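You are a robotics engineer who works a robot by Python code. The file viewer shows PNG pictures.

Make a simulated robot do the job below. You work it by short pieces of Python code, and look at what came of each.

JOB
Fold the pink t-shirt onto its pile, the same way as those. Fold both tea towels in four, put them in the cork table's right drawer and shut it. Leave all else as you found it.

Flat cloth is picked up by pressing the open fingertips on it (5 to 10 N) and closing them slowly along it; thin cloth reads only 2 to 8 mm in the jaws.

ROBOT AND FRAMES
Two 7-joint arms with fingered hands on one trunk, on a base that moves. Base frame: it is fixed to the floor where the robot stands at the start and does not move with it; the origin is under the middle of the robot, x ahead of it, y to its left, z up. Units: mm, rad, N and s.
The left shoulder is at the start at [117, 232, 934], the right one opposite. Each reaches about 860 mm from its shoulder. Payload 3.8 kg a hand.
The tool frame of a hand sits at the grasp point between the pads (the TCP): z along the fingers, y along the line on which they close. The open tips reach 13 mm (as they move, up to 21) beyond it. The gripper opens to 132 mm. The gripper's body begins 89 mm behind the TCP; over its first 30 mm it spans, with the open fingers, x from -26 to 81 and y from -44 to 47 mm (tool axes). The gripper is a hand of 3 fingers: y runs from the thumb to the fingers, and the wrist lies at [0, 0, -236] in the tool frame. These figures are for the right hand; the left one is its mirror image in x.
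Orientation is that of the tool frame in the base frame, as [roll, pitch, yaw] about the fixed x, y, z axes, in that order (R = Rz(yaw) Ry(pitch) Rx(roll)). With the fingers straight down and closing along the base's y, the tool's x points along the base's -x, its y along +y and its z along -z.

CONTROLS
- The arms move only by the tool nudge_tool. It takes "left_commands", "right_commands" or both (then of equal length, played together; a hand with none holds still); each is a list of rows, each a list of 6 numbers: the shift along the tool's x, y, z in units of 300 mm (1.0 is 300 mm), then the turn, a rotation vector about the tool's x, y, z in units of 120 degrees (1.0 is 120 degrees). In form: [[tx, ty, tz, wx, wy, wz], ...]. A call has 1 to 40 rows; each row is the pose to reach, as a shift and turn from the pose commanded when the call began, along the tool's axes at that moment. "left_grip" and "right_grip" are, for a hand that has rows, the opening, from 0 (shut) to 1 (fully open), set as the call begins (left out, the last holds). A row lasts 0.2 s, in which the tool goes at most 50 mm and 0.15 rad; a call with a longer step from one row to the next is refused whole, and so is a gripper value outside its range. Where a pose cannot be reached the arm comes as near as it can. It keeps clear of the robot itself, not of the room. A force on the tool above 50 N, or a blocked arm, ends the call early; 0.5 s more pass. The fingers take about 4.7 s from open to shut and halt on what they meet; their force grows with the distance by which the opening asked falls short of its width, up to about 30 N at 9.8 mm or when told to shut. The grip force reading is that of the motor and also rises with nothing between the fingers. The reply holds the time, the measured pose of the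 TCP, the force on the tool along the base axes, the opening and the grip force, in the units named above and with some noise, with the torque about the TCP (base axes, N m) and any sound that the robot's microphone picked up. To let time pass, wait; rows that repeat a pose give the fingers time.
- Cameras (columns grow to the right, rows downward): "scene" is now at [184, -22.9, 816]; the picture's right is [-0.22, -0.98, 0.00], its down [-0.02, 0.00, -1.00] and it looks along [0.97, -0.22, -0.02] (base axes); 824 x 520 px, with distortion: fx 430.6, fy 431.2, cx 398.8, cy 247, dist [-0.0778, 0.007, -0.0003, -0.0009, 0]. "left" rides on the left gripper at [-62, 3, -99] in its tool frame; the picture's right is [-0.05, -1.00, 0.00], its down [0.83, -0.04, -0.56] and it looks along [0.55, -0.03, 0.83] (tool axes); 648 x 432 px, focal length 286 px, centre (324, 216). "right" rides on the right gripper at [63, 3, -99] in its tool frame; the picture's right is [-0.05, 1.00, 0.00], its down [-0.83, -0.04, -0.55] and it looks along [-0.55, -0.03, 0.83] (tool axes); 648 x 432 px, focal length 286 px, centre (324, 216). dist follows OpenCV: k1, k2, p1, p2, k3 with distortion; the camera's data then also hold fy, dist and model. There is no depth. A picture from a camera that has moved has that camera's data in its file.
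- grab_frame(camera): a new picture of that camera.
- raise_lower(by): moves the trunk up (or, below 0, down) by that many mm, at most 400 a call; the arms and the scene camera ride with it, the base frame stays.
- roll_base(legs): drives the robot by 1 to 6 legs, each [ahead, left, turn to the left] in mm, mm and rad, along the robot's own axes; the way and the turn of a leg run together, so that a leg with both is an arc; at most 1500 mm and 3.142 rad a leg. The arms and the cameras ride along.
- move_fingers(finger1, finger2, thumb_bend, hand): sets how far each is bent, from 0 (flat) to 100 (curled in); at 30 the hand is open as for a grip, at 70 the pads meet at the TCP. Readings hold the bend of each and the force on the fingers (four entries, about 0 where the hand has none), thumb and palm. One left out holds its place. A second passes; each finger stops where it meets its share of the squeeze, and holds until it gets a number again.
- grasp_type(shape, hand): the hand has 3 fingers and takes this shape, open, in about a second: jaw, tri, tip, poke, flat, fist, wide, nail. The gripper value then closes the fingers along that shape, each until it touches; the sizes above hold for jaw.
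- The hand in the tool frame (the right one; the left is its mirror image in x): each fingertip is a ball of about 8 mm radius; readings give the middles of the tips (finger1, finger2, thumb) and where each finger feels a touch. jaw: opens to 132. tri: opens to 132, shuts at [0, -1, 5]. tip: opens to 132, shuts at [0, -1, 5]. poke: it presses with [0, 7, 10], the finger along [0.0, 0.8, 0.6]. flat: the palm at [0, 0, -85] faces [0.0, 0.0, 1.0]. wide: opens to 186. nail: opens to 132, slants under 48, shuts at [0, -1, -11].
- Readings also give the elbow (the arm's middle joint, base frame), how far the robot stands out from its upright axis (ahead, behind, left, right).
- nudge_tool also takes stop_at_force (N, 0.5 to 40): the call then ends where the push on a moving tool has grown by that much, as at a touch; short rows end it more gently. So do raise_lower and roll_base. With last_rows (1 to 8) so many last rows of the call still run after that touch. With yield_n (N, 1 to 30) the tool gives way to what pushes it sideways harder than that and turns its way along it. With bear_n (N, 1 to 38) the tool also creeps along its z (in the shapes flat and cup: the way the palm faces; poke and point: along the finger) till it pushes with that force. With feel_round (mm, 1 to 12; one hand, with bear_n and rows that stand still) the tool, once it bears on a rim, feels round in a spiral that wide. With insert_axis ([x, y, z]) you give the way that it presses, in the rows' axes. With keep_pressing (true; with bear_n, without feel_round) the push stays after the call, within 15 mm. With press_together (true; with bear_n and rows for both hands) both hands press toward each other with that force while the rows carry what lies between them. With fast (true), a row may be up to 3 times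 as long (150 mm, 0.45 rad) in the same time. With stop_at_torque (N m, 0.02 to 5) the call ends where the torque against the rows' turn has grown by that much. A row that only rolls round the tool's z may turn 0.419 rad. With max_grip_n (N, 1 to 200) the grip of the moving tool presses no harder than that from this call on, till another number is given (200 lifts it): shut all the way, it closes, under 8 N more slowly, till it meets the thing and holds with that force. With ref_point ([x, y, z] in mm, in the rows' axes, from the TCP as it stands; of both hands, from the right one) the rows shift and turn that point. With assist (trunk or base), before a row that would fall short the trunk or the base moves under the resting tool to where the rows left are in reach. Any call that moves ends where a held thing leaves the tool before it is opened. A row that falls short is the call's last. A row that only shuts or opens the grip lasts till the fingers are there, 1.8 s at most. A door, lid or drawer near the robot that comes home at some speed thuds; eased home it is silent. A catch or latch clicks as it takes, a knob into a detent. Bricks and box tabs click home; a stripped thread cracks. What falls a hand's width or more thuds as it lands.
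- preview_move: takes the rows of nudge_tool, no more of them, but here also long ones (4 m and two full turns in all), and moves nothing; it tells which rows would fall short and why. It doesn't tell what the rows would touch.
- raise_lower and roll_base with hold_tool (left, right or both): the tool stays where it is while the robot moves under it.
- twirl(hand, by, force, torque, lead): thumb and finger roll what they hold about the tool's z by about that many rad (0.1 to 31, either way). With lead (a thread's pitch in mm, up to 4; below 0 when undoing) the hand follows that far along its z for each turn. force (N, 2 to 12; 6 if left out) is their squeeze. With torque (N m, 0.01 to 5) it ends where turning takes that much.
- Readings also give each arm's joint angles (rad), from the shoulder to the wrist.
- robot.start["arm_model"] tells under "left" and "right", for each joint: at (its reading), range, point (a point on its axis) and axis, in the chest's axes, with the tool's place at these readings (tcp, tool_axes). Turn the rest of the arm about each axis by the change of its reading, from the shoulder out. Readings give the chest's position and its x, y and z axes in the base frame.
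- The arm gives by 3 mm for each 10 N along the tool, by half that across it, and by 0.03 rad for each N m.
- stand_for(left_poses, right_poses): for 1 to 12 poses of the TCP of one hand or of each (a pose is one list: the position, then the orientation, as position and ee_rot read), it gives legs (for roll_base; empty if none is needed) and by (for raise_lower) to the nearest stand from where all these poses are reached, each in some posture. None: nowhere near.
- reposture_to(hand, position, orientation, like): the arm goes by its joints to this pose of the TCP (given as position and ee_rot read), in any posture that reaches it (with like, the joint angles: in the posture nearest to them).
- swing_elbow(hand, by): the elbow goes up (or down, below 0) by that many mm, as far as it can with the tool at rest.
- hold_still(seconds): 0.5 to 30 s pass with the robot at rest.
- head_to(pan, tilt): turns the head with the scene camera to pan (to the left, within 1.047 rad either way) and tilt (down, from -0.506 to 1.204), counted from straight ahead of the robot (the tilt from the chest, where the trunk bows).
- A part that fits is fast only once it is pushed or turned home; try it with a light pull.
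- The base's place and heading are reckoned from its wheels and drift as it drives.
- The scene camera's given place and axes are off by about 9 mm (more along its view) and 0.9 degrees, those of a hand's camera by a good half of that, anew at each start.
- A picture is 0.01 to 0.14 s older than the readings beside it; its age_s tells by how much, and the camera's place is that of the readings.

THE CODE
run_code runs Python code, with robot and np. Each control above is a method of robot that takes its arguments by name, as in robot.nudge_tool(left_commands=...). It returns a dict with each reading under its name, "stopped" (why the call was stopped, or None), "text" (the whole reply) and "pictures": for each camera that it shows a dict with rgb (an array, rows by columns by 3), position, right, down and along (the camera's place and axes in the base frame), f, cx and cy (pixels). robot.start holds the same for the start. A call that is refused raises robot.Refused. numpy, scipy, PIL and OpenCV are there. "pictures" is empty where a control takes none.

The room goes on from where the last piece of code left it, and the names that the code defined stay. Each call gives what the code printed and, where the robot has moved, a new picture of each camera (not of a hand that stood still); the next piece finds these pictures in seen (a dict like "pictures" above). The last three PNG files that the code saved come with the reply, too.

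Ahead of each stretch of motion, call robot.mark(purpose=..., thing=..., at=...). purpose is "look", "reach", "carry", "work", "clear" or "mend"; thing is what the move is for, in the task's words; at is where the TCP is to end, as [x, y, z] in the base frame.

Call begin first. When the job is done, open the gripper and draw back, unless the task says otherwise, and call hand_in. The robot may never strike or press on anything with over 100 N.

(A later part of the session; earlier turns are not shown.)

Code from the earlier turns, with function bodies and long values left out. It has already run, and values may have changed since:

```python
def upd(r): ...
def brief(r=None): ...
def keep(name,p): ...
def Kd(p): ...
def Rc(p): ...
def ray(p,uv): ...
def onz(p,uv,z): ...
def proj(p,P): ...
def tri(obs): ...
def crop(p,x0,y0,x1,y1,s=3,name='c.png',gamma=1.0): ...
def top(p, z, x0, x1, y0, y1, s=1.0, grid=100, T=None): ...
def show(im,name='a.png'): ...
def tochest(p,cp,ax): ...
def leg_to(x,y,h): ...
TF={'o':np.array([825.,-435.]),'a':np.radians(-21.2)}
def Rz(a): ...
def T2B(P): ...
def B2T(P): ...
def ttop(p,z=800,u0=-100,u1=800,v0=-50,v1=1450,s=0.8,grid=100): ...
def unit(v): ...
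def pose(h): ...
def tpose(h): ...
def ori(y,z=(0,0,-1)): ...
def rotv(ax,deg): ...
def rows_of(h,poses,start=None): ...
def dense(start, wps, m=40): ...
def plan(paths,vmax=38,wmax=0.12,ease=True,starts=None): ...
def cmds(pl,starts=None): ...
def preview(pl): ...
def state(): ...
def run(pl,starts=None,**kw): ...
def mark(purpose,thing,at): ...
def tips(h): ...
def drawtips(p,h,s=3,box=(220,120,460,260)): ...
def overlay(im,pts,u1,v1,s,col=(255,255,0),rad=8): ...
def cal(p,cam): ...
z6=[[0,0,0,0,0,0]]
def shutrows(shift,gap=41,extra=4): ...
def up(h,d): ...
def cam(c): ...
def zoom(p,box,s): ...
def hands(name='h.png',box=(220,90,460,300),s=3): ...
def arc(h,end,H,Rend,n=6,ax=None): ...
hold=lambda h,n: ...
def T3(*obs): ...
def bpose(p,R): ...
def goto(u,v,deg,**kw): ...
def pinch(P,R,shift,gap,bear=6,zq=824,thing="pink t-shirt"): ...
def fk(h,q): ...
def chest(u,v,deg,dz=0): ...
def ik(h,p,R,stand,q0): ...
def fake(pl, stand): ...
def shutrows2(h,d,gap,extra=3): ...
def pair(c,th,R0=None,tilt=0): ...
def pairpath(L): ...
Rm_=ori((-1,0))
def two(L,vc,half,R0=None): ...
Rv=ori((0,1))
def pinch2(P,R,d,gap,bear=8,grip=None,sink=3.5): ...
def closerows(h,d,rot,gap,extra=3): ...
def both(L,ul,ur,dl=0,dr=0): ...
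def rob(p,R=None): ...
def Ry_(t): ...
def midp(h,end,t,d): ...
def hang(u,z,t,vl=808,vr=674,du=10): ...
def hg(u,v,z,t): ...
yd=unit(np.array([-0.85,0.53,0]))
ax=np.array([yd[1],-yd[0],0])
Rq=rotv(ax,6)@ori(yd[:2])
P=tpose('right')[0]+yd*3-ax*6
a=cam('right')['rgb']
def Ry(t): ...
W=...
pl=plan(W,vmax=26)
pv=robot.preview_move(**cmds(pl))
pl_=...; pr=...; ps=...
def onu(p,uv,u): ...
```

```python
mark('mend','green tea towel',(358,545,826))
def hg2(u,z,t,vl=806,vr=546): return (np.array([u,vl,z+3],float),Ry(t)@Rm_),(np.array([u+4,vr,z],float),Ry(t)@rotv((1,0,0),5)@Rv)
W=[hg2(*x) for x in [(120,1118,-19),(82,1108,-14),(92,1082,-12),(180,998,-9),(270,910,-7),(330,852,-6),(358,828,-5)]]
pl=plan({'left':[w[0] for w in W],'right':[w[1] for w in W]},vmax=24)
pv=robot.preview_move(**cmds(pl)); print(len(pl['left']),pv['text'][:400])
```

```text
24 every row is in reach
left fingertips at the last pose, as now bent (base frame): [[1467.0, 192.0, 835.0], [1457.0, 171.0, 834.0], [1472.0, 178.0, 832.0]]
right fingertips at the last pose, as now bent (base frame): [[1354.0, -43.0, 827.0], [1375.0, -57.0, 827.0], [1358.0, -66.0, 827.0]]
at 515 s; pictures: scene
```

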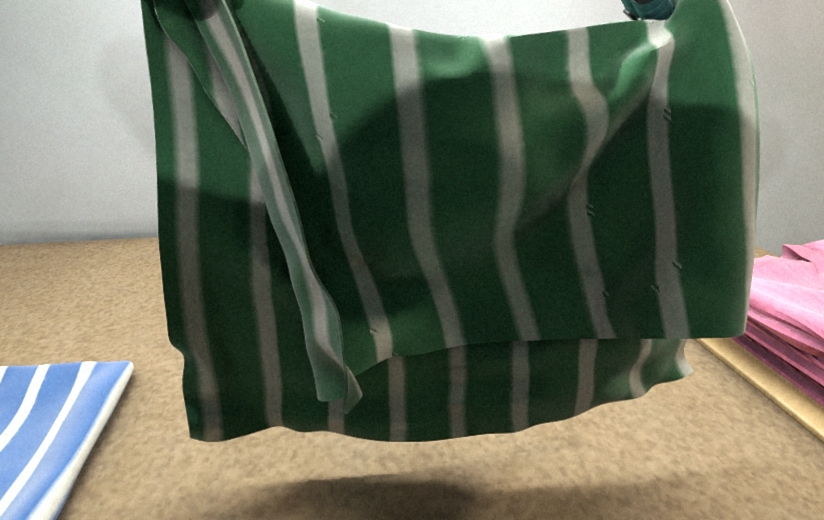

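```python
pl=plan({'left':[w[0] for w in W[:2]],'right':[w[1] for w in W[:2]]},vmax=20); r=run(pl); state()
if not r['stopped']:
    pl=plan({'left':[w[0] for w in W[2:]],'right':[w[1] for w in W[2:]]},vmax=20); r=run(pl)
    upd(robot.head_to(pan=-0.15,tilt=0.68)); state()
    ps,pl_,pr=cam('scene'),cam('left'),cam('right'); show(ttop(ps,806,0,450,400,900,2,50),'t.png')
```

```text
left joints allow a turn about the tool's z of: [4.712, -1.222]
right joints allow a turn about the tool's z of: [3.316, -2.793]
stops so far: 2
t=517.4 stopped=None 
 left: [  81.2  805.4 1110.6] y=[-0.97 -0.   -0.25] z=[ 0.25  0.   -0.97] F=[-0.8  0.2  0.1] gap=11.0 gf=29.9 ff=[0.1, 0.0, 0.0, 0.0, 0.0, 0.0] q=[1.995, 0.918, -1.215, 2.206, -1.34, 1.578, 1.751] elb=[  48. 1103. 1337.]
 right: [  86.6  546.4 1108. ] y=[-0.02  1.    0.09] z=[ 0.25  0.09 -0.97] F=[-0.5  0.2 -0.5] gap=11.5 gf=29.7 ff=[0.0, 0.0, 0.0, 0.0, 0.0, 0.0] q=[1.721, 1.494, -1.049, 2.372, 1.85, -1.492, -0.274] elb=[ -74.  247. 1300.]
 base [-251.  749.] -0.4 chest [-266.  751. 1182.]
left joints allow a turn about the tool's z of: [3.665, -2.269]
right joints allow a turn about the tool's z of: [4.014, -1.92]
stops so far: 2
t=523.9 stopped=None 
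 left: [357.9 805.2 831.1] y=[-1.    0.   -0.09] z=[ 0.09 -0.   -1.  ] F=[-1.2  0.2  0.5] gap=11.0 gf=30.1 ff=[0.1, 0.0, 0.0, 0.0, 0.0, 0.1] q=[1.531, 0.321, -1.454, 0.705, -1.59, 1.255, 0.703] elb=[  96.  967. 1138.]
 right: [361.2 545.1 827.3] y=[-0.    1.    0.09] z=[ 0.09  0.08 -0.99] F=[-0.6  0.3 -0.1] gap=11.5 gf=29.9 ff=[0.0, 0.1, 0.0, 0.0, 0.0, 0.0] q=[1.382, 0.672, -1.323, 0.92, 1.552, -1.223, -1.065] elb=[  74.  408. 1131.]
 base [-251.  749.] -0.4 chest [-267.  751. 1182.]
at 524 s; pictures: scene, right, left, t.png
```

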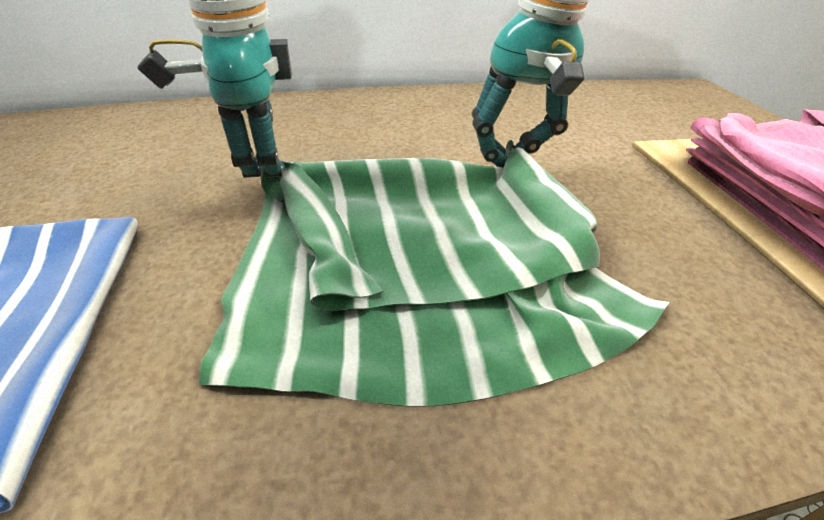

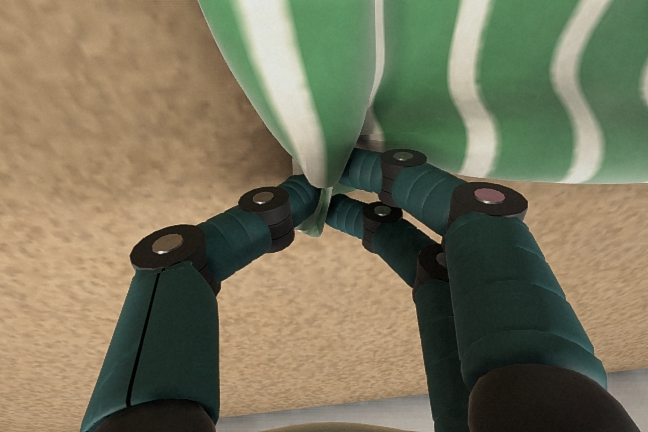

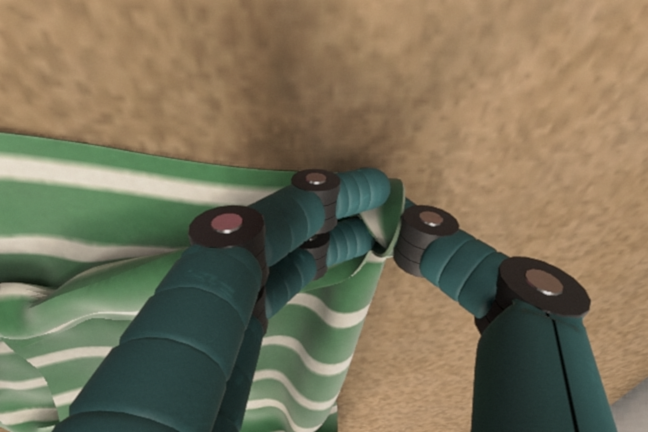

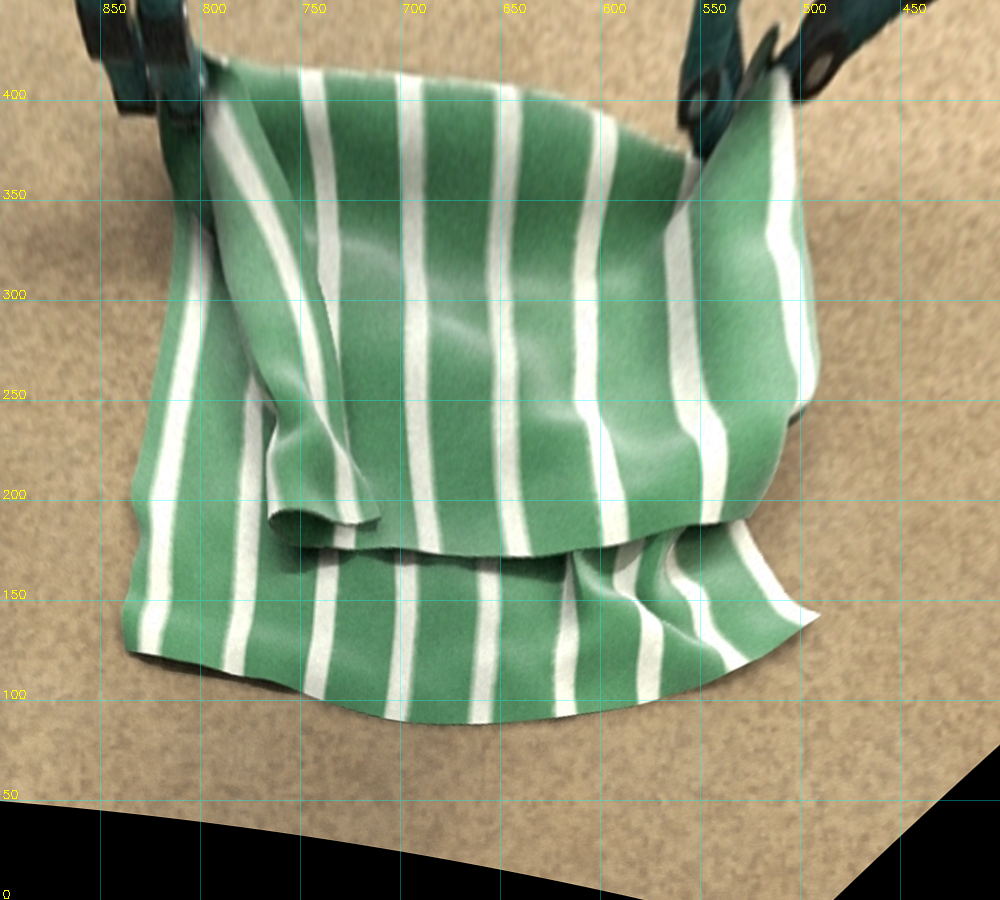

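```python
mark('mend','green tea towel',(165,815,865))
Rr=Rz(np.radians(28))@Rm_
W={'left':[(np.array([360,808,862.]),Ry(-5)@Rm_),(np.array([300,815,895.]),Rm_),(np.array([210,818,890.]),Rm_),(np.array([165,818,868.]),Rm_)],
 'right':[(np.array([368,545,865.]),tpose('right')[1]),(np.array([310,535,900.]),Rz(np.radians(35))@Rv),(np.array([220,528,892.]),Rz(np.radians(85))@Rv),(np.array([165,525,868.]),Rr)]}
pl=plan(W,vmax=32); pl={h:hold(h,6)+v for h,v in pl.items()}
pv=robot.preview_move(**cmds(pl)); print(pv['text'][:200])
if 'every row' in pv['text']:
    r=run(pl,left_grip=0.38,right_grip=0.38); state()
    ps,pl_,pr=cam('scene'),cam('left'),cam('right')
    a=ttop(pl_,806,70,240,720,890,3,20); b=ttop(pr,806,70,240,440,610,3,20)
    overlay(a,[B2T(t) for t in tips('left')],240,890,3); overlay(b,[B2T(t) for t in tips('right')],240,610,3)
    show(np.hstack([a,b]),'t.png')
```

```text
every row is in reach
left fingertips at the last pose, as now bent (base frame): [[1291.0, 273.0, 871.0], [1281.0, 252.0, 870.0], [1295.0, 259.0, 867.0]]
right fingertips at the last pose, as now ben
left joints allow a turn about the tool's z of: [4.363, -1.571]
right joints allow a turn about the tool's z of: [5.585, -0.349]
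stops so far: 2
t=530.6 stopped=None 
 left: [165.2 817.4 868.4] y=[-1.   -0.    0.01] z=[-0.01  0.   -1.  ] F=[-0.8  0.6  0.2] gap=49.9 gf=0.1 ff=[0.0, 0.0, 0.1, 0.0, 0.0, 0.0] q=[1.531, 0.738, -1.491, 1.787, -1.646, 1.323, 1.381] elb=[  83. 1094. 1181.]
 right: [166.1 524.6 868.6] y=[-0.88 -0.47  0.  ] z=[-0.  0. -1.] F=[-0.3 -0.1 -0.3] gap=50.6 gf=0.0 ff=[0.0, 0.1, 0.0, 0.0, 0.0, 0.1] q=[1.351, 1.14, -1.389, 1.923, 1.475, -1.312, -2.559] elb=[   4.  286. 1184.]
 base [-251.  749.] -0.4 chest [-267.  751. 1182.]
at 531 s; pictures: scene, right, left, t.png
```

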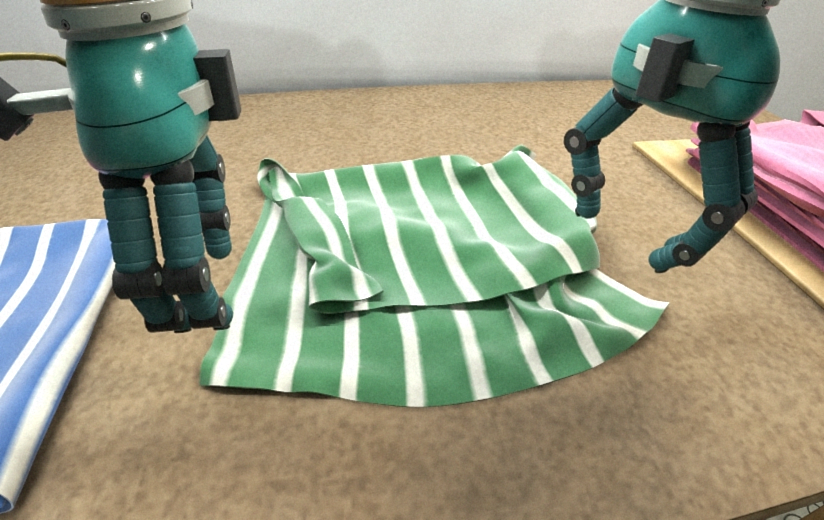

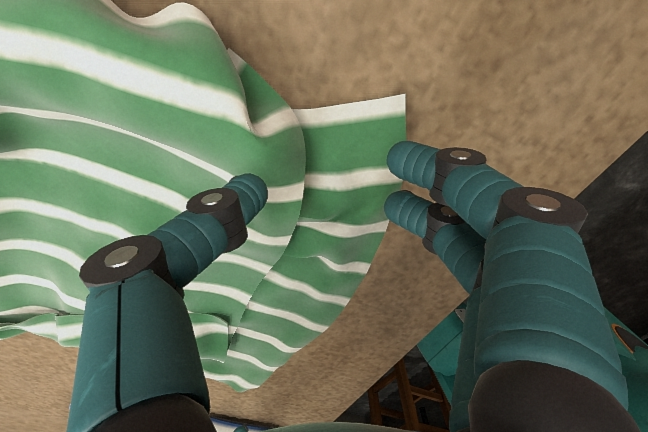

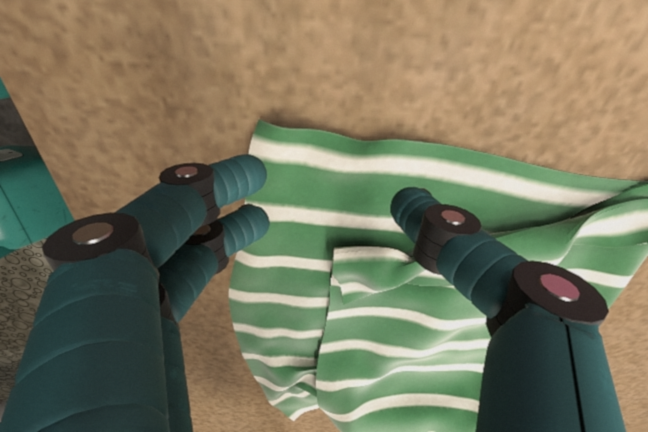

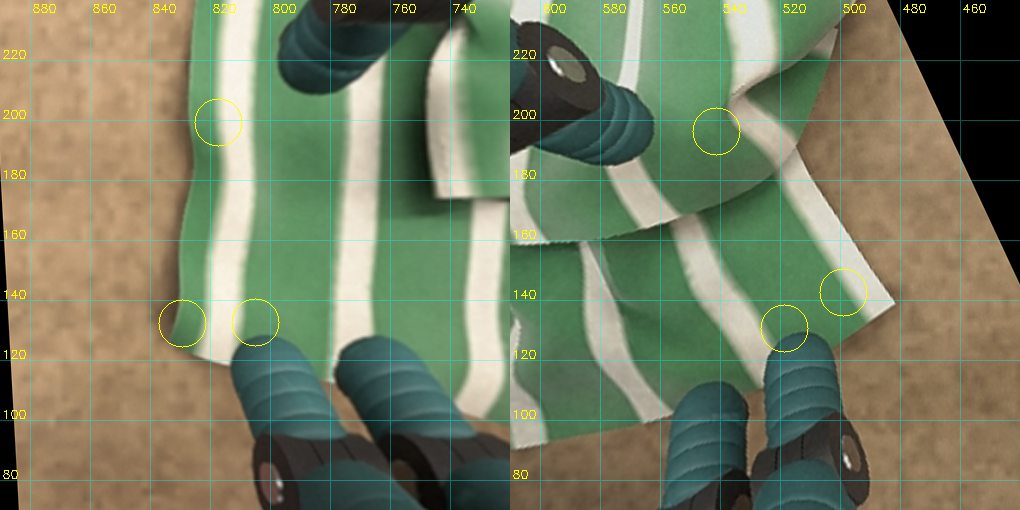

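```python
mark('reach','green tea towel',(165,809,816))
dr=np.array([np.cos(np.radians(32)),np.sin(np.radians(32)),0]); axr=np.array([-dr[1],dr[0],0])
Rr=rotv(axr,2)@Rz(np.radians(32))@Rm_; Rl=Ry(2)@Rm_
Pr=np.array([154.4,521.7,817.]); Pl=np.array([160,809,822.])
W={'left':[(Pl+[2,3,30],Rl),(Pl+[0,0,14],Rl),(Pl+[0,0,5],Rl),(Pl,Rl)],'right':[(Pr-dr*16+[0,0,32],Rr),(Pr-dr*22+[0,0,12],Rr),(Pr-dr*15+[0,0,1],Rr),(Pr,Rr)]}
r=run(plan(W,vmax=11),left_grip=0.38,right_grip=0.32)
upd(robot.nudge_tool(left_commands=z6*7,right_commands=z6*7,bear_n=9)); state()
print([B2T(t).round(1) for t in tips('left')],[B2T(t).round(1) for t in tips('right')])
```

```text
left joints allow a turn about the tool's z of: [4.363, -1.571]
right joints allow a turn about the tool's z of: [5.934, -0.349]
stops so far: 2
t=535.3 stopped=None 
 left: [160.  808.4 818. ] y=[-1.    0.    0.02] z=[-0.02 -0.   -1.  ] F=[-0.5  1.3  8.6] gap=49.5 gf=0.0 ff=[0.1, 0.0, 0.1, 0.0, 4.5, 0.0] q=[1.456, 0.668, -1.532, 1.717, -1.717, 1.265, 1.375] elb=[  84. 1080. 1148.]
 right: [154.8 522.  815.4] y=[-0.85 -0.53  0.02] z=[-0.02 -0.02 -1.  ] F=[-0.7 -0.7  9.3] gap=39.8 gf=0.0 ff=[0.0, 0.0, 0.0, 0.0, 0.0, 0.0] q=[1.265, 1.087, -1.433, 1.887, 1.379, -1.258, -2.613] elb=[   5.  291. 1155.]
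 base [-251.  749.] -0.4 chest [-268.  751. 1183.]
[array([127. , 820.4, 813.4]), array([127.5, 796.3, 814.3]), array([194. , 808.2, 813.2])] [array([136.9, 495.7, 809.8]), array([124.3, 515.2, 811.5]), array([179.4, 537.8, 809.8])]
at 535 s; pictures: scene, right, left
```

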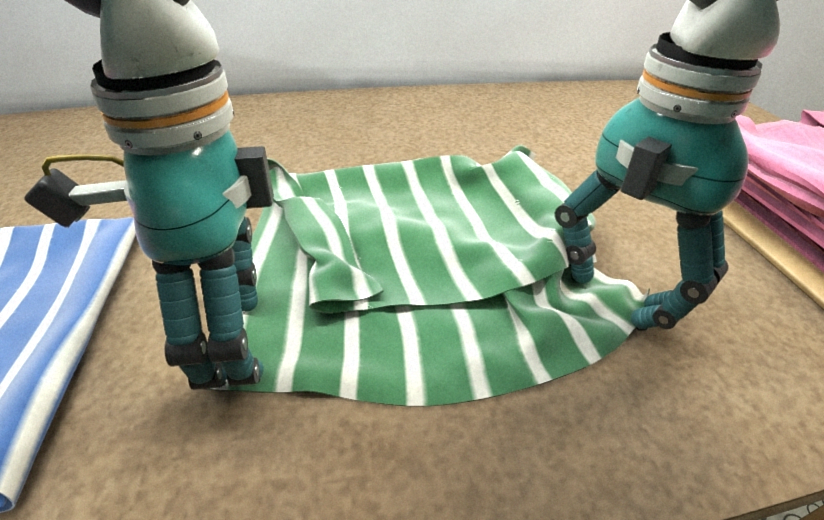

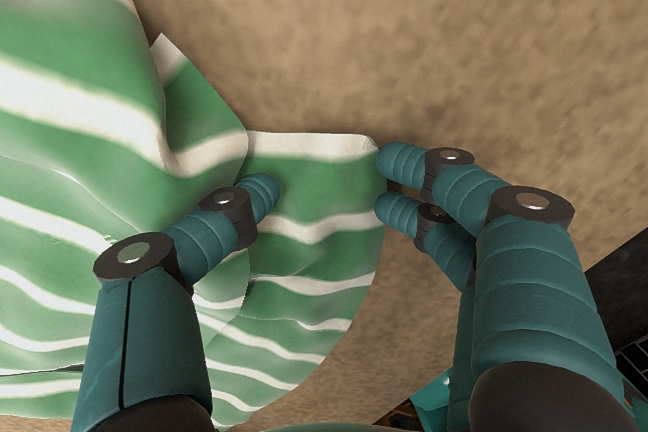

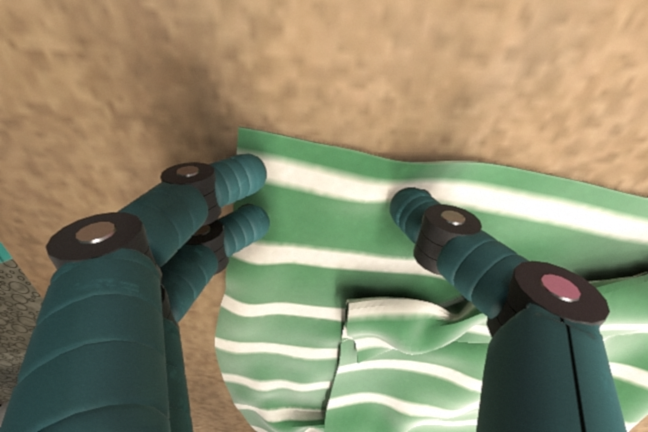

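```python
r=upd(robot.nudge_tool(left_commands=closerows('left',(6,0,-5),(0,-1,0),50),right_commands=closerows('right',dr*2+[0,0,-5],(0,0,0),50),left_grip=0,right_grip=0,bear_n=9)); state()
a=np.hstack([zoom(cam('left'),(200,90,460,300),2),zoom(cam('right'),(200,90,460,300),2)])
if min(r['left_finger_gap'],r['right_finger_gap'])>3:
    r=run(plan({'left':[(np.array([164,809,862.]),Rm_)],'right':[(np.array([153,517,860.]),Rz(np.radians(22))@Rm_)]},vmax=14)); state()
show(np.vstack([a,np.hstack([zoom(cam('left'),(200,90,460,300),2),zoom(cam('right'),(200,90,460,300),2)])]),'h.png')
```

```text
t=538.2 stopped=None 
 left: [168.  808.3 818.5] y=[-1.   -0.    0.01] z=[-0.01 -0.01 -1.  ] F=[ 2.  -0.1  7.8] gap=10.1 gf=0.1 ff=[0.0, 0.0, 0.1, 0.1, 4.4, 0.1] q=[1.456, 0.668, -1.529, 1.702, -1.724, 1.258, 1.365] elb=[  84. 1080. 1149.]
 right: [156.7 522.9 811.3] y=[-0.85 -0.53  0.03] z=[-0.02 -0.02 -1.  ] F=[ 0.4 -1.   8.7] gap=10.8 gf=29.9 ff=[0.1, 0.0, 0.0, 0.1, 1.9, 0.1] q=[1.264, 1.073, -1.436, 1.869, 1.375, -1.26, -2.616] elb=[   8.  294. 1152.]
 base [-251.  749.] -0.4 chest [-268.  751. 1183.]
left joints allow a turn about the tool's z of: [4.363, -1.571]
right joints allow a turn about the tool's z of: [5.411, -0.524]
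stops so far: 2
t=540.7 stopped=None 
 left: [162.7 809.3 858.3] y=[-1.    0.01  0.01] z=[-0.01  0.   -1.  ] F=[-0.6  0.4  0. ] gap=1.6 gf=29.9 ff=[0.0, 0.0, 0.1, 0.0, 0.0, 0.0] q=[1.515, 0.707, -1.491, 1.768, -1.663, 1.325, 1.381] elb=[  85. 1086. 1172.]
 right: [152.4 516.7 856.1] y=[-0.93 -0.37  0.01] z=[-0.01  0.   -1.  ] F=[-0.3  0.3 -0.4] gap=8.5 gf=29.7 ff=[0.1, 0.0, 0.0, 0.1, 0.1, 0.0] q=[1.299, 1.164, -1.375, 1.962, 1.438, -1.304, -2.442] elb=[  -5.  278. 1176.]
 base [-251.  749.] -0.4 chest [-267.  751. 1183.]
at 541 s; pictures: scene, right, left, h.png
```

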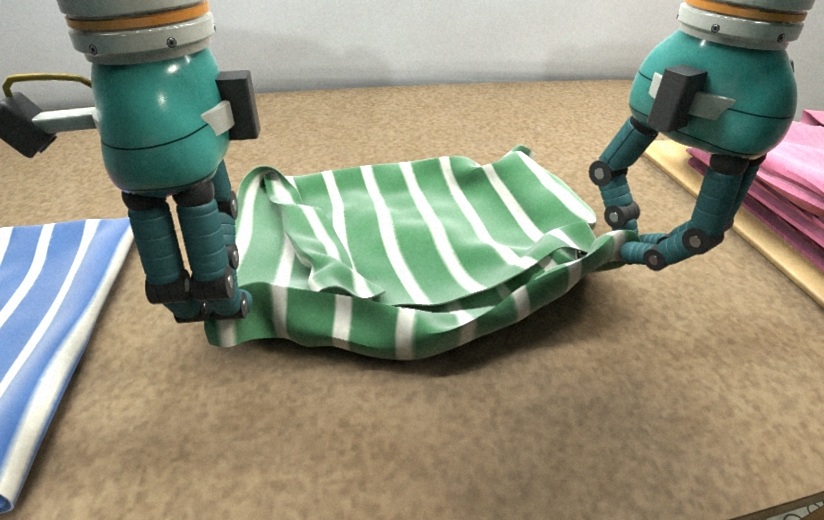

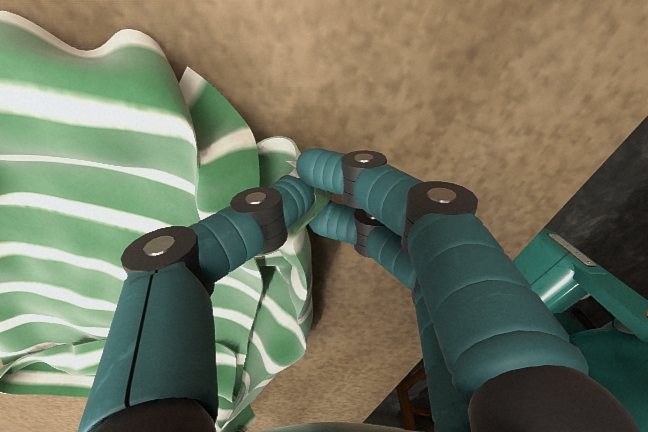

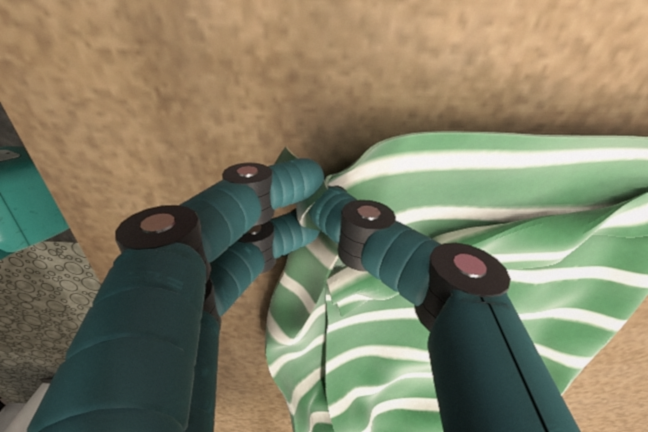

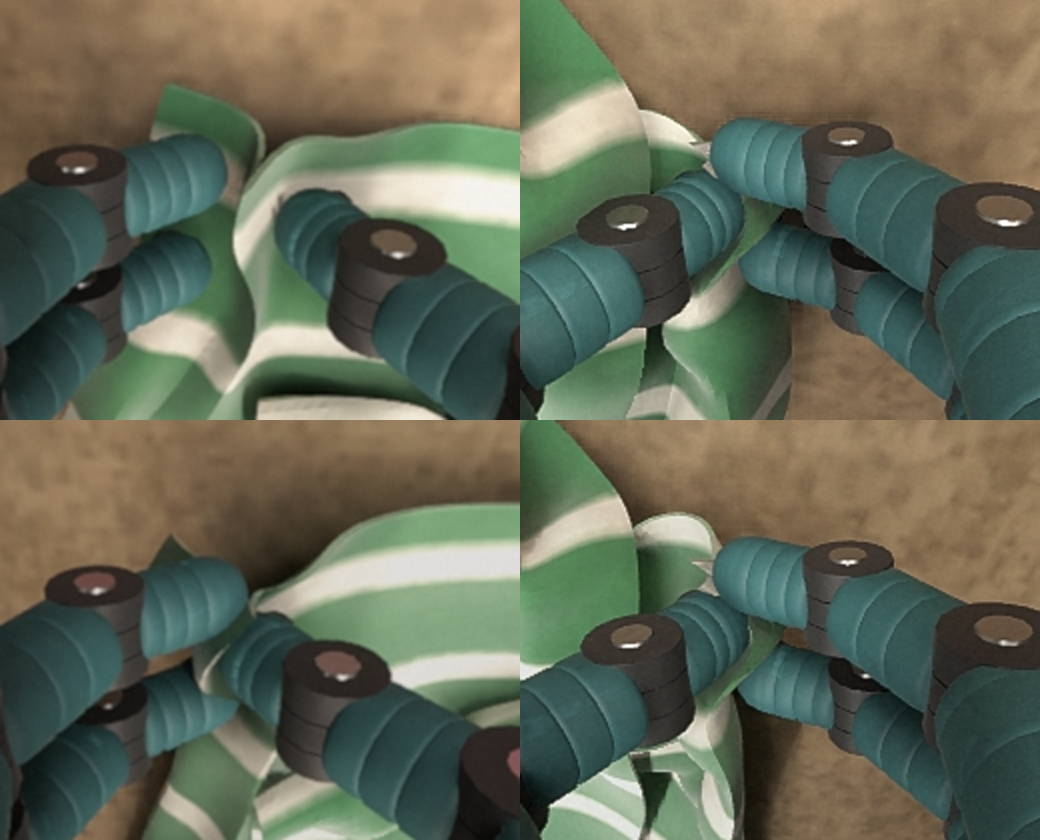

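```python
def hm(u,z,t,vl=806,vr=504): return (np.array([u,vl,z+2],float),Ry(t)@Rm_),(np.array([u,vr,z],float),Ry(t)@Rm_)
def hp(L,**k):
    W=[hm(*x,**k) for x in L]; return {'left':[w[0] for w in W],'right':[w[1] for w in W]}
LIFT=[(195,960,-6),(225,1100,-24),(200,1250,-45),(125,1372,-60)]
FOLD=[(100,1335,-56),(200,1225,-44),(330,1090,-30),(335,1040,-20),(270,955,-4),(180,880,10),(110,835,16)]
pv=preview(plan(hp(LIFT+FOLD),vmax=30))
```

```text
every row is in reach
left fingertips at the last pose, as now bent (base frame): [[1212.0, 292.0, 836.0], [1203.0, 269.0, 836.0], [1218.0, 277.0, 835.0]]
right fingertips at the last pose, as now bent (base frame): [[1108.0, -17.0, 830.0], [1115.0, 6.0, 835.0], [1122.0, -9.0, 829.0]]
at 541 s; pictures: scene
```

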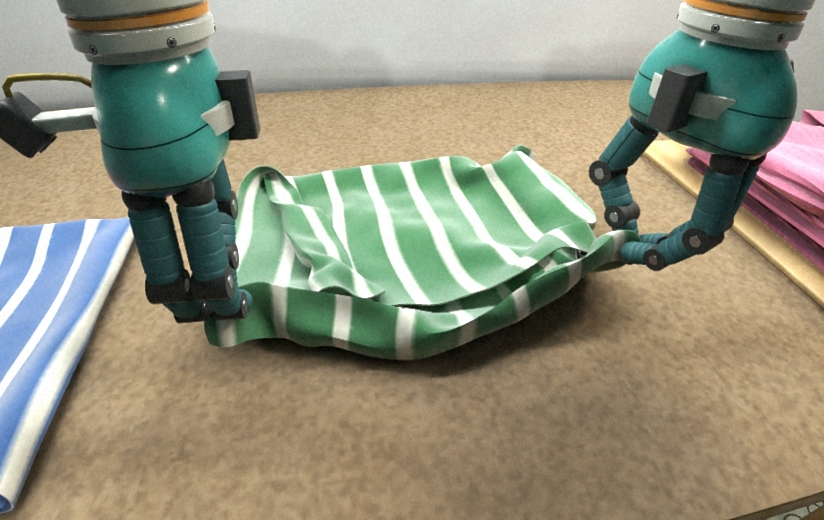

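```python
mark('mend','green tea towel',(125,806,1372))
r=run(plan(hp(LIFT),vmax=26)); state()
ps,pl_,pr=cam('scene'),cam('left'),cam('right'); crop(ps,0,0,824,520,1.5,'c.png',0.55)
```

```text
left joints allow a turn about the tool's z of: [4.538, -1.396]
right joints allow a turn about the tool's z of: [4.887, -0.873]
stops so far: 2
t=546.1 stopped=None 
 left: [ 123.1  804.1 1373.6] y=[-0.5   0.   -0.87] z=[ 0.87  0.   -0.5 ] F=[-0.5  0.4  0.3] gap=1.6 gf=29.3 ff=[0.0, 0.0, 0.0, 0.0, 0.0, 0.1] q=[2.47, 1.002, -1.159, 2.094, -1.634, 1.766, 1.618] elb=[ -41. 1098. 1451.]
 right: [ 123.8  503.4 1371.3] y=[-0.5  -0.   -0.87] z=[ 0.87 -0.   -0.5 ] F=[-0.4  0.1 -0.4] gap=7.8 gf=30.1 ff=[0.0, 0.0, 0.0, 0.0, 0.0, 0.0] q=[2.08, 1.611, -0.805, 2.26, 1.583, -1.66, -1.981] elb=[-130.  244. 1351.]
 base [-251.  749.] -0.4 chest [-267.  751. 1183.]
at 547 s; pictures: scene, right, left, c.png
```

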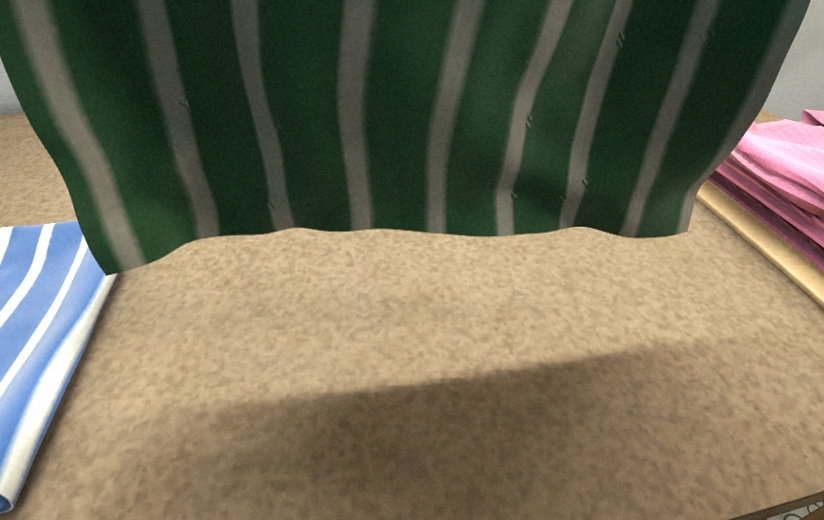

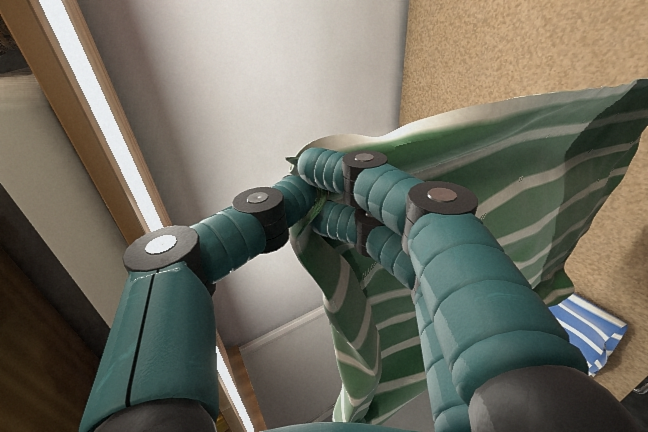

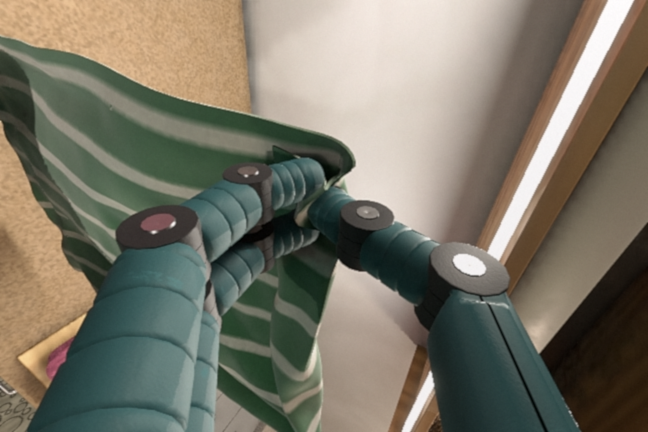

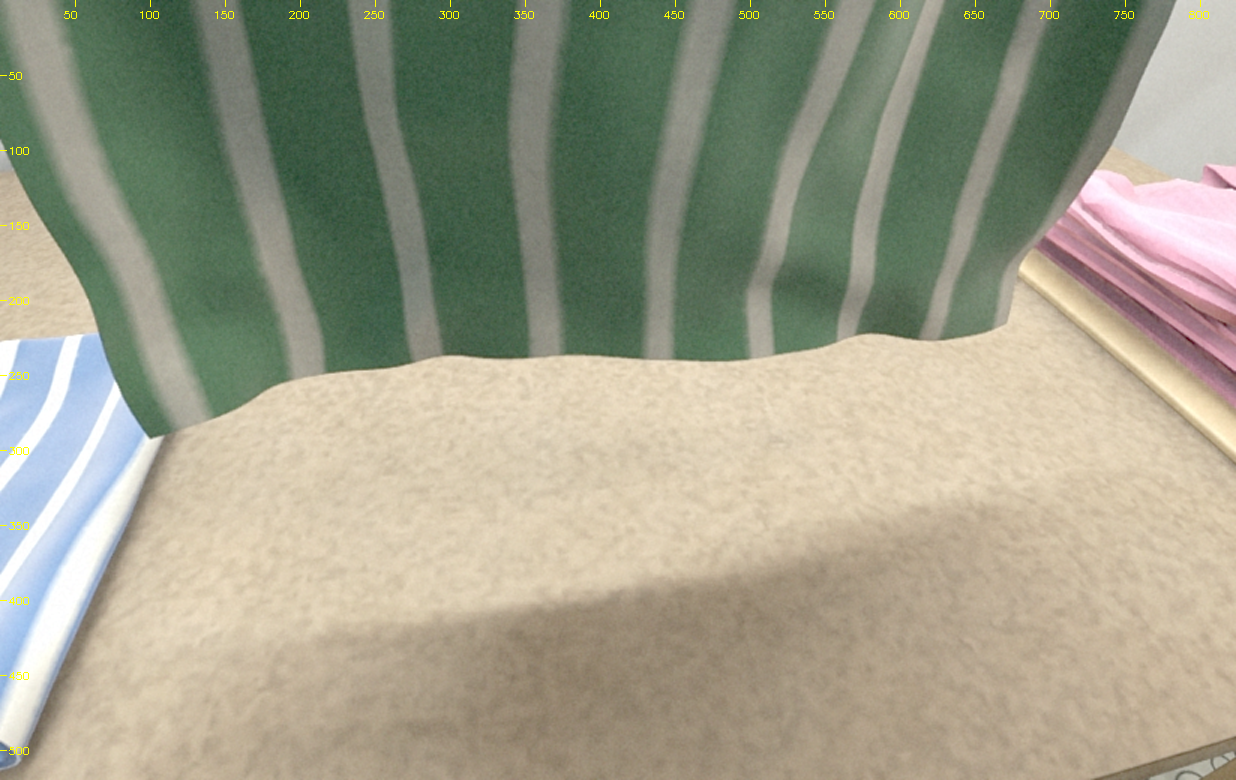

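```python
print(B2T(ps['position']))
for n,uv in [('L',(107,273)),('#2',(208,237)),('#3',(282,229)),('#4',(362,230)),('#5',(437,234)),('#6',(505,235)),('#7',(570,227)),('#8',(630,237)),('R',(688,231))]:
    print(n,[onu(ps,uv,u).round() for u in (120,140,160,180)])
print(T3((ps,(688,231)),(pr,(645,80))),T3((ps,(107,273)),(pr,(573,297))),T3((ps,(107,273)),(pl_,(0,38))),T3((ps,(688,231)),(pl_,(95,285))))
crop(pr,480,40,648,360,3,'d.png',0.7); crop(pl_,0,20,200,320,3,'e.png',0.7)
```

```text
[ -47.55244598  734.83468541 1044.8       ]
L [array([120., 850., 909.]), array([140., 864., 893.]), array([160., 878., 877.]), array([180., 891., 861.])]
#2 [array([120., 798., 925.]), array([140., 805., 910.]), array([160., 813., 896.]), array([180., 820., 882.])]
#3 [array([120., 763., 925.]), array([140., 767., 911.]), array([160., 770., 897.]), array([180., 774., 883.])]
#4 [array([120., 726., 920.]), array([140., 725., 905.]), array([160., 724., 891.]), array([180., 723., 876.])]
#5 [array([120., 689., 913.]), array([140., 683., 898.]), array([160., 678., 882.]), array([180., 672., 866.])]
#6 [array([120., 652., 908.]), array([140., 642., 892.]), array([160., 632., 876.]), array([180., 622., 859.])]
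#7 [array([120., 615., 909.]), array([140., 601., 893.]), array([160., 586., 877.]), array([180., 572., 861.])]
#8 [array([120., 574., 898.]), array([140., 555., 880.]), array([160., 536., 863.]), array([180., 516., 845.])]
R [array([120., 534., 897.]), array([140., 510., 880.]), array([160., 487., 862.]), array([180., 463., 845.])]
(array([159.6, 514.2, 881.4]), [18.5, 18.5]) (array([116.1, 847.7, 912.6]), [0.1, 0.1]) (array([170.1, 854.1, 889.5]), [26.3, 26.3]) (array([168.7, 448.5, 856. ]), [21.2, 21.2])
at 547 s; pictures: d.png, e.png
```

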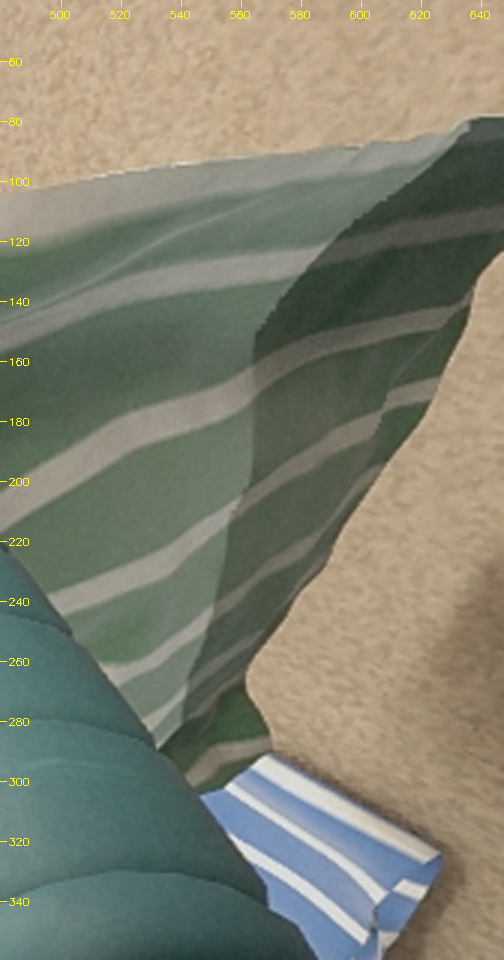

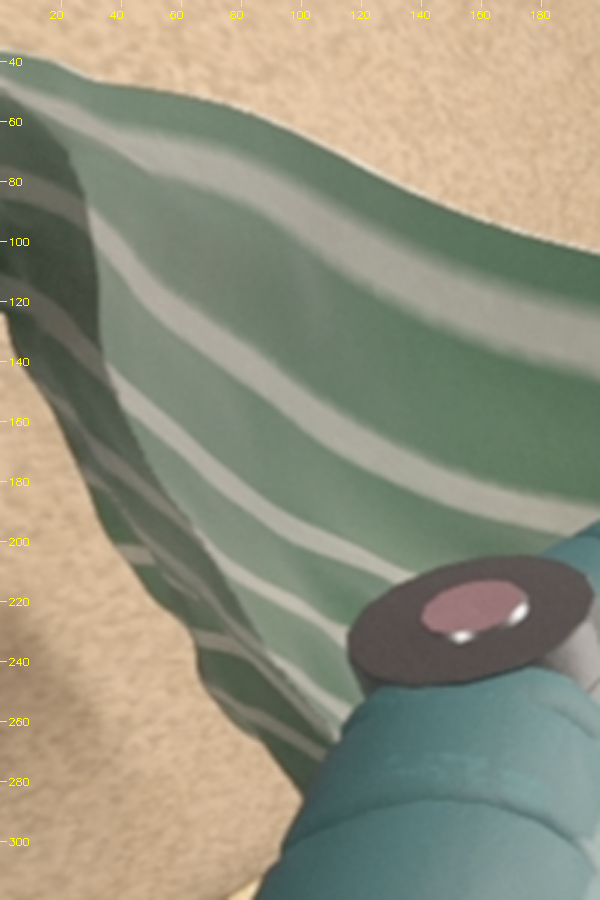

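```python
mark('work','green tea towel',(122,810,828))
A=[(85,1335,-56),(62,1292,-52)]
B=[(72,1268,-50),(160,1182,-40),(260,1085,-27),(345,1000,-14)]
pv=preview(plan(hp(A+B),vmax=24))
if 'every row' in pv['text']:
    r=run(plan(hp(A),vmax=18))
    if not r['stopped']:
        r=run(plan(hp(B),vmax=20)); state()
        ps,pl_,pr=cam('scene'),cam('left'),cam('right'); show(ttop(ps,804,0,450,400,900,2,50),'t.png')
```

```text
every row is in reach
left fingertips at the last pose, as now bent (base frame): [[1433.0, 207.0, 996.0], [1424.0, 184.0, 996.0], [1438.0, 192.0, 1000.0]]
right fingertips at the last pose, as now bent (base frame): [[1329.0, -100.0, 998.0], [1336.0, -77.0, 1000.0], [1342.0, -93.0, 1002.0]]
left joints allow a turn about the tool's z of: [4.887, -1.047]
right joints allow a turn about the tool's z of: [4.712, -1.047]
stops so far: 2
left joints allow a turn about the tool's z of: [3.84, -1.92]
right joints allow a turn about the tool's z of: [5.76, -0.524]
stops so far: 2
t=555.0 stopped=None 
 left: [ 345.2  807.1 1002.3] y=[-0.97 -0.01 -0.25] z=[ 0.25 -0.   -0.97] F=[-0.6  0.4  0.1] gap=1.8 gf=30.2 ff=[0.0, 0.0, 0.1, 0.0, 0.1, 0.0] q=[1.794, 0.625, -1.485, 1.227, -1.555, 1.332, 1.004] elb=[  92. 1035. 1254.]
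 right: [344.1 504.  999.3] y=[-0.97  0.   -0.24] z=[ 0.24 -0.   -0.97] F=[-0.3  0.2 -0.5] gap=7.6 gf=30.2 ff=[0.0, 0.0, 0.1, 0.0, 0.0, 0.0] q=[1.443, 0.965, -1.059, 1.386, 1.379, -1.499, -2.436] elb=[  43.  334. 1195.]
 base [-251.  749.] -0.4 chest [-268.  751. 1183.]
at 555 s; pictures: scene, right, left, t.png
```

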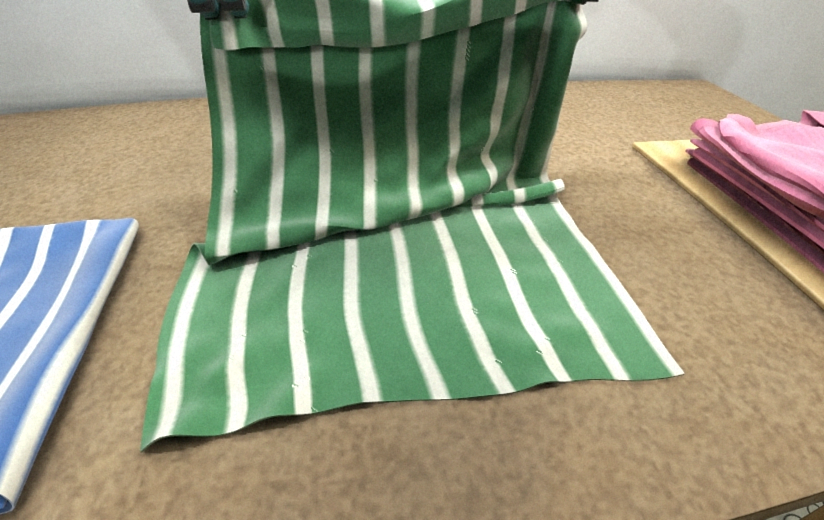

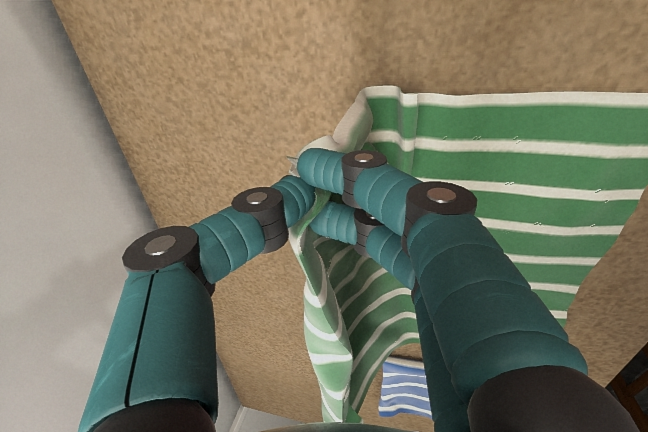

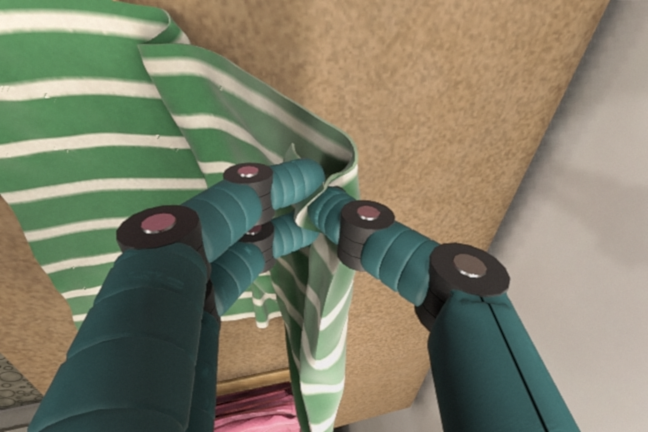

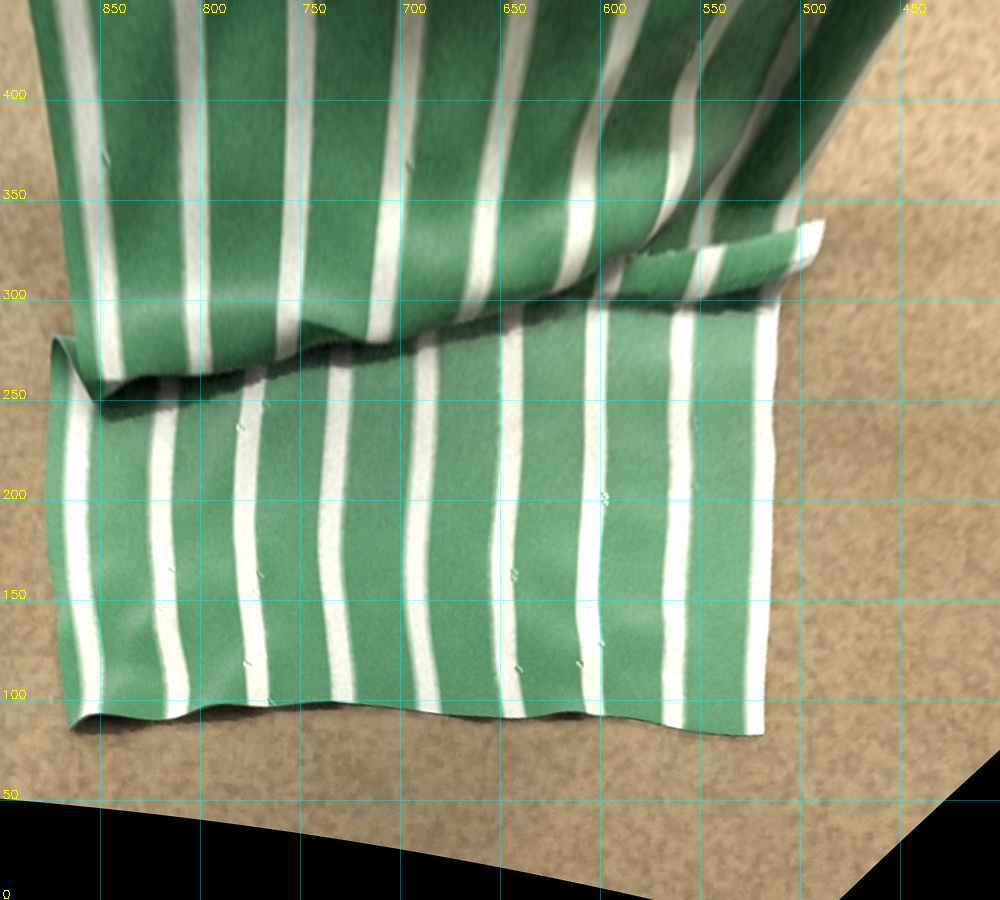

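```python
mark('mend','green tea towel',(372,762,1005))
def hp2(L):
    W=[hm(u,z,t,vl=vc+151,vr=vc-151) for u,z,t,vc in L]; return {'left':[w[0] for w in W],'right':[w[1] for w in W]}
U=[(260,1100,-28,655),(150,1210,-42,645),(70,1290,-51,622),(38,1303,-52,610)]
B=[(42,1280,-51,610),(75,1255,-48,610),(170,1175,-39,610),(280,1078,-26,610),(372,1002,-16,610)]
pv=preview(plan(hp2(U+B),vmax=24))
if 'every row' in pv['text']:
    r=run(plan(hp2(U),vmax=28))
    if not r['stopped']:
        upd(robot.hold_still(seconds=0.8))
        r=run(plan(hp2(B),vmax=15)); state()
        ps,pl_,pr=cam('scene'),cam('left'),cam('right'); show(ttop(ps,804,0,450,400,900,2,50),'t.png')
```

```text
every row is in reach
left fingertips at the last pose, as now bent (base frame): [[1443.0, 154.0, 998.0], [1434.0, 132.0, 997.0], [1447.0, 140.0, 1002.0]]
right fingertips at the last pose, as now bent (base frame): [[1338.0, -155.0, 1000.0], [1343.0, -131.0, 1002.0], [1350.0, -147.0, 1004.0]]
left joints allow a turn about the tool's z of: [4.887, -1.047]
right joints allow a turn about the tool's z of: [5.411, -0.873]
stops so far: 2
left joints allow a turn about the tool's z of: [3.84, -2.094]
right joints allow a turn about the tool's z of: [6.283, -0.349]
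stops so far: 2
t=567.7 stopped=None 
 left: [ 371.8  761.1 1003.8] y=[-0.96 -0.   -0.28] z=[ 0.28 -0.   -0.96] F=[-0.6  0.6  0.2] gap=1.8 gf=29.5 ff=[0.1, 0.1, 0.0, 0.1, 0.0, 0.0] q=[1.827, 0.443, -1.501, 0.977, -1.545, 1.314, 0.935] elb=[  97.  975. 1248.]
 right: [ 374.6  461.7 1005.1] y=[-0.96  0.   -0.28] z=[ 0.28  0.01 -0.96] F=[-0.6  0.5 -0.1] gap=7.6 gf=30.6 ff=[0.0, 0.0, 0.0, 0.0, 0.0, 0.0] q=[1.431, 0.974, -1.023, 1.243, 1.361, -1.459, -2.59] elb=[  41.  331. 1193.]
 base [-251.  749.] -0.4 chest [-267.  751. 1183.]
at 568 s; pictures: scene, right, left, t.png
```

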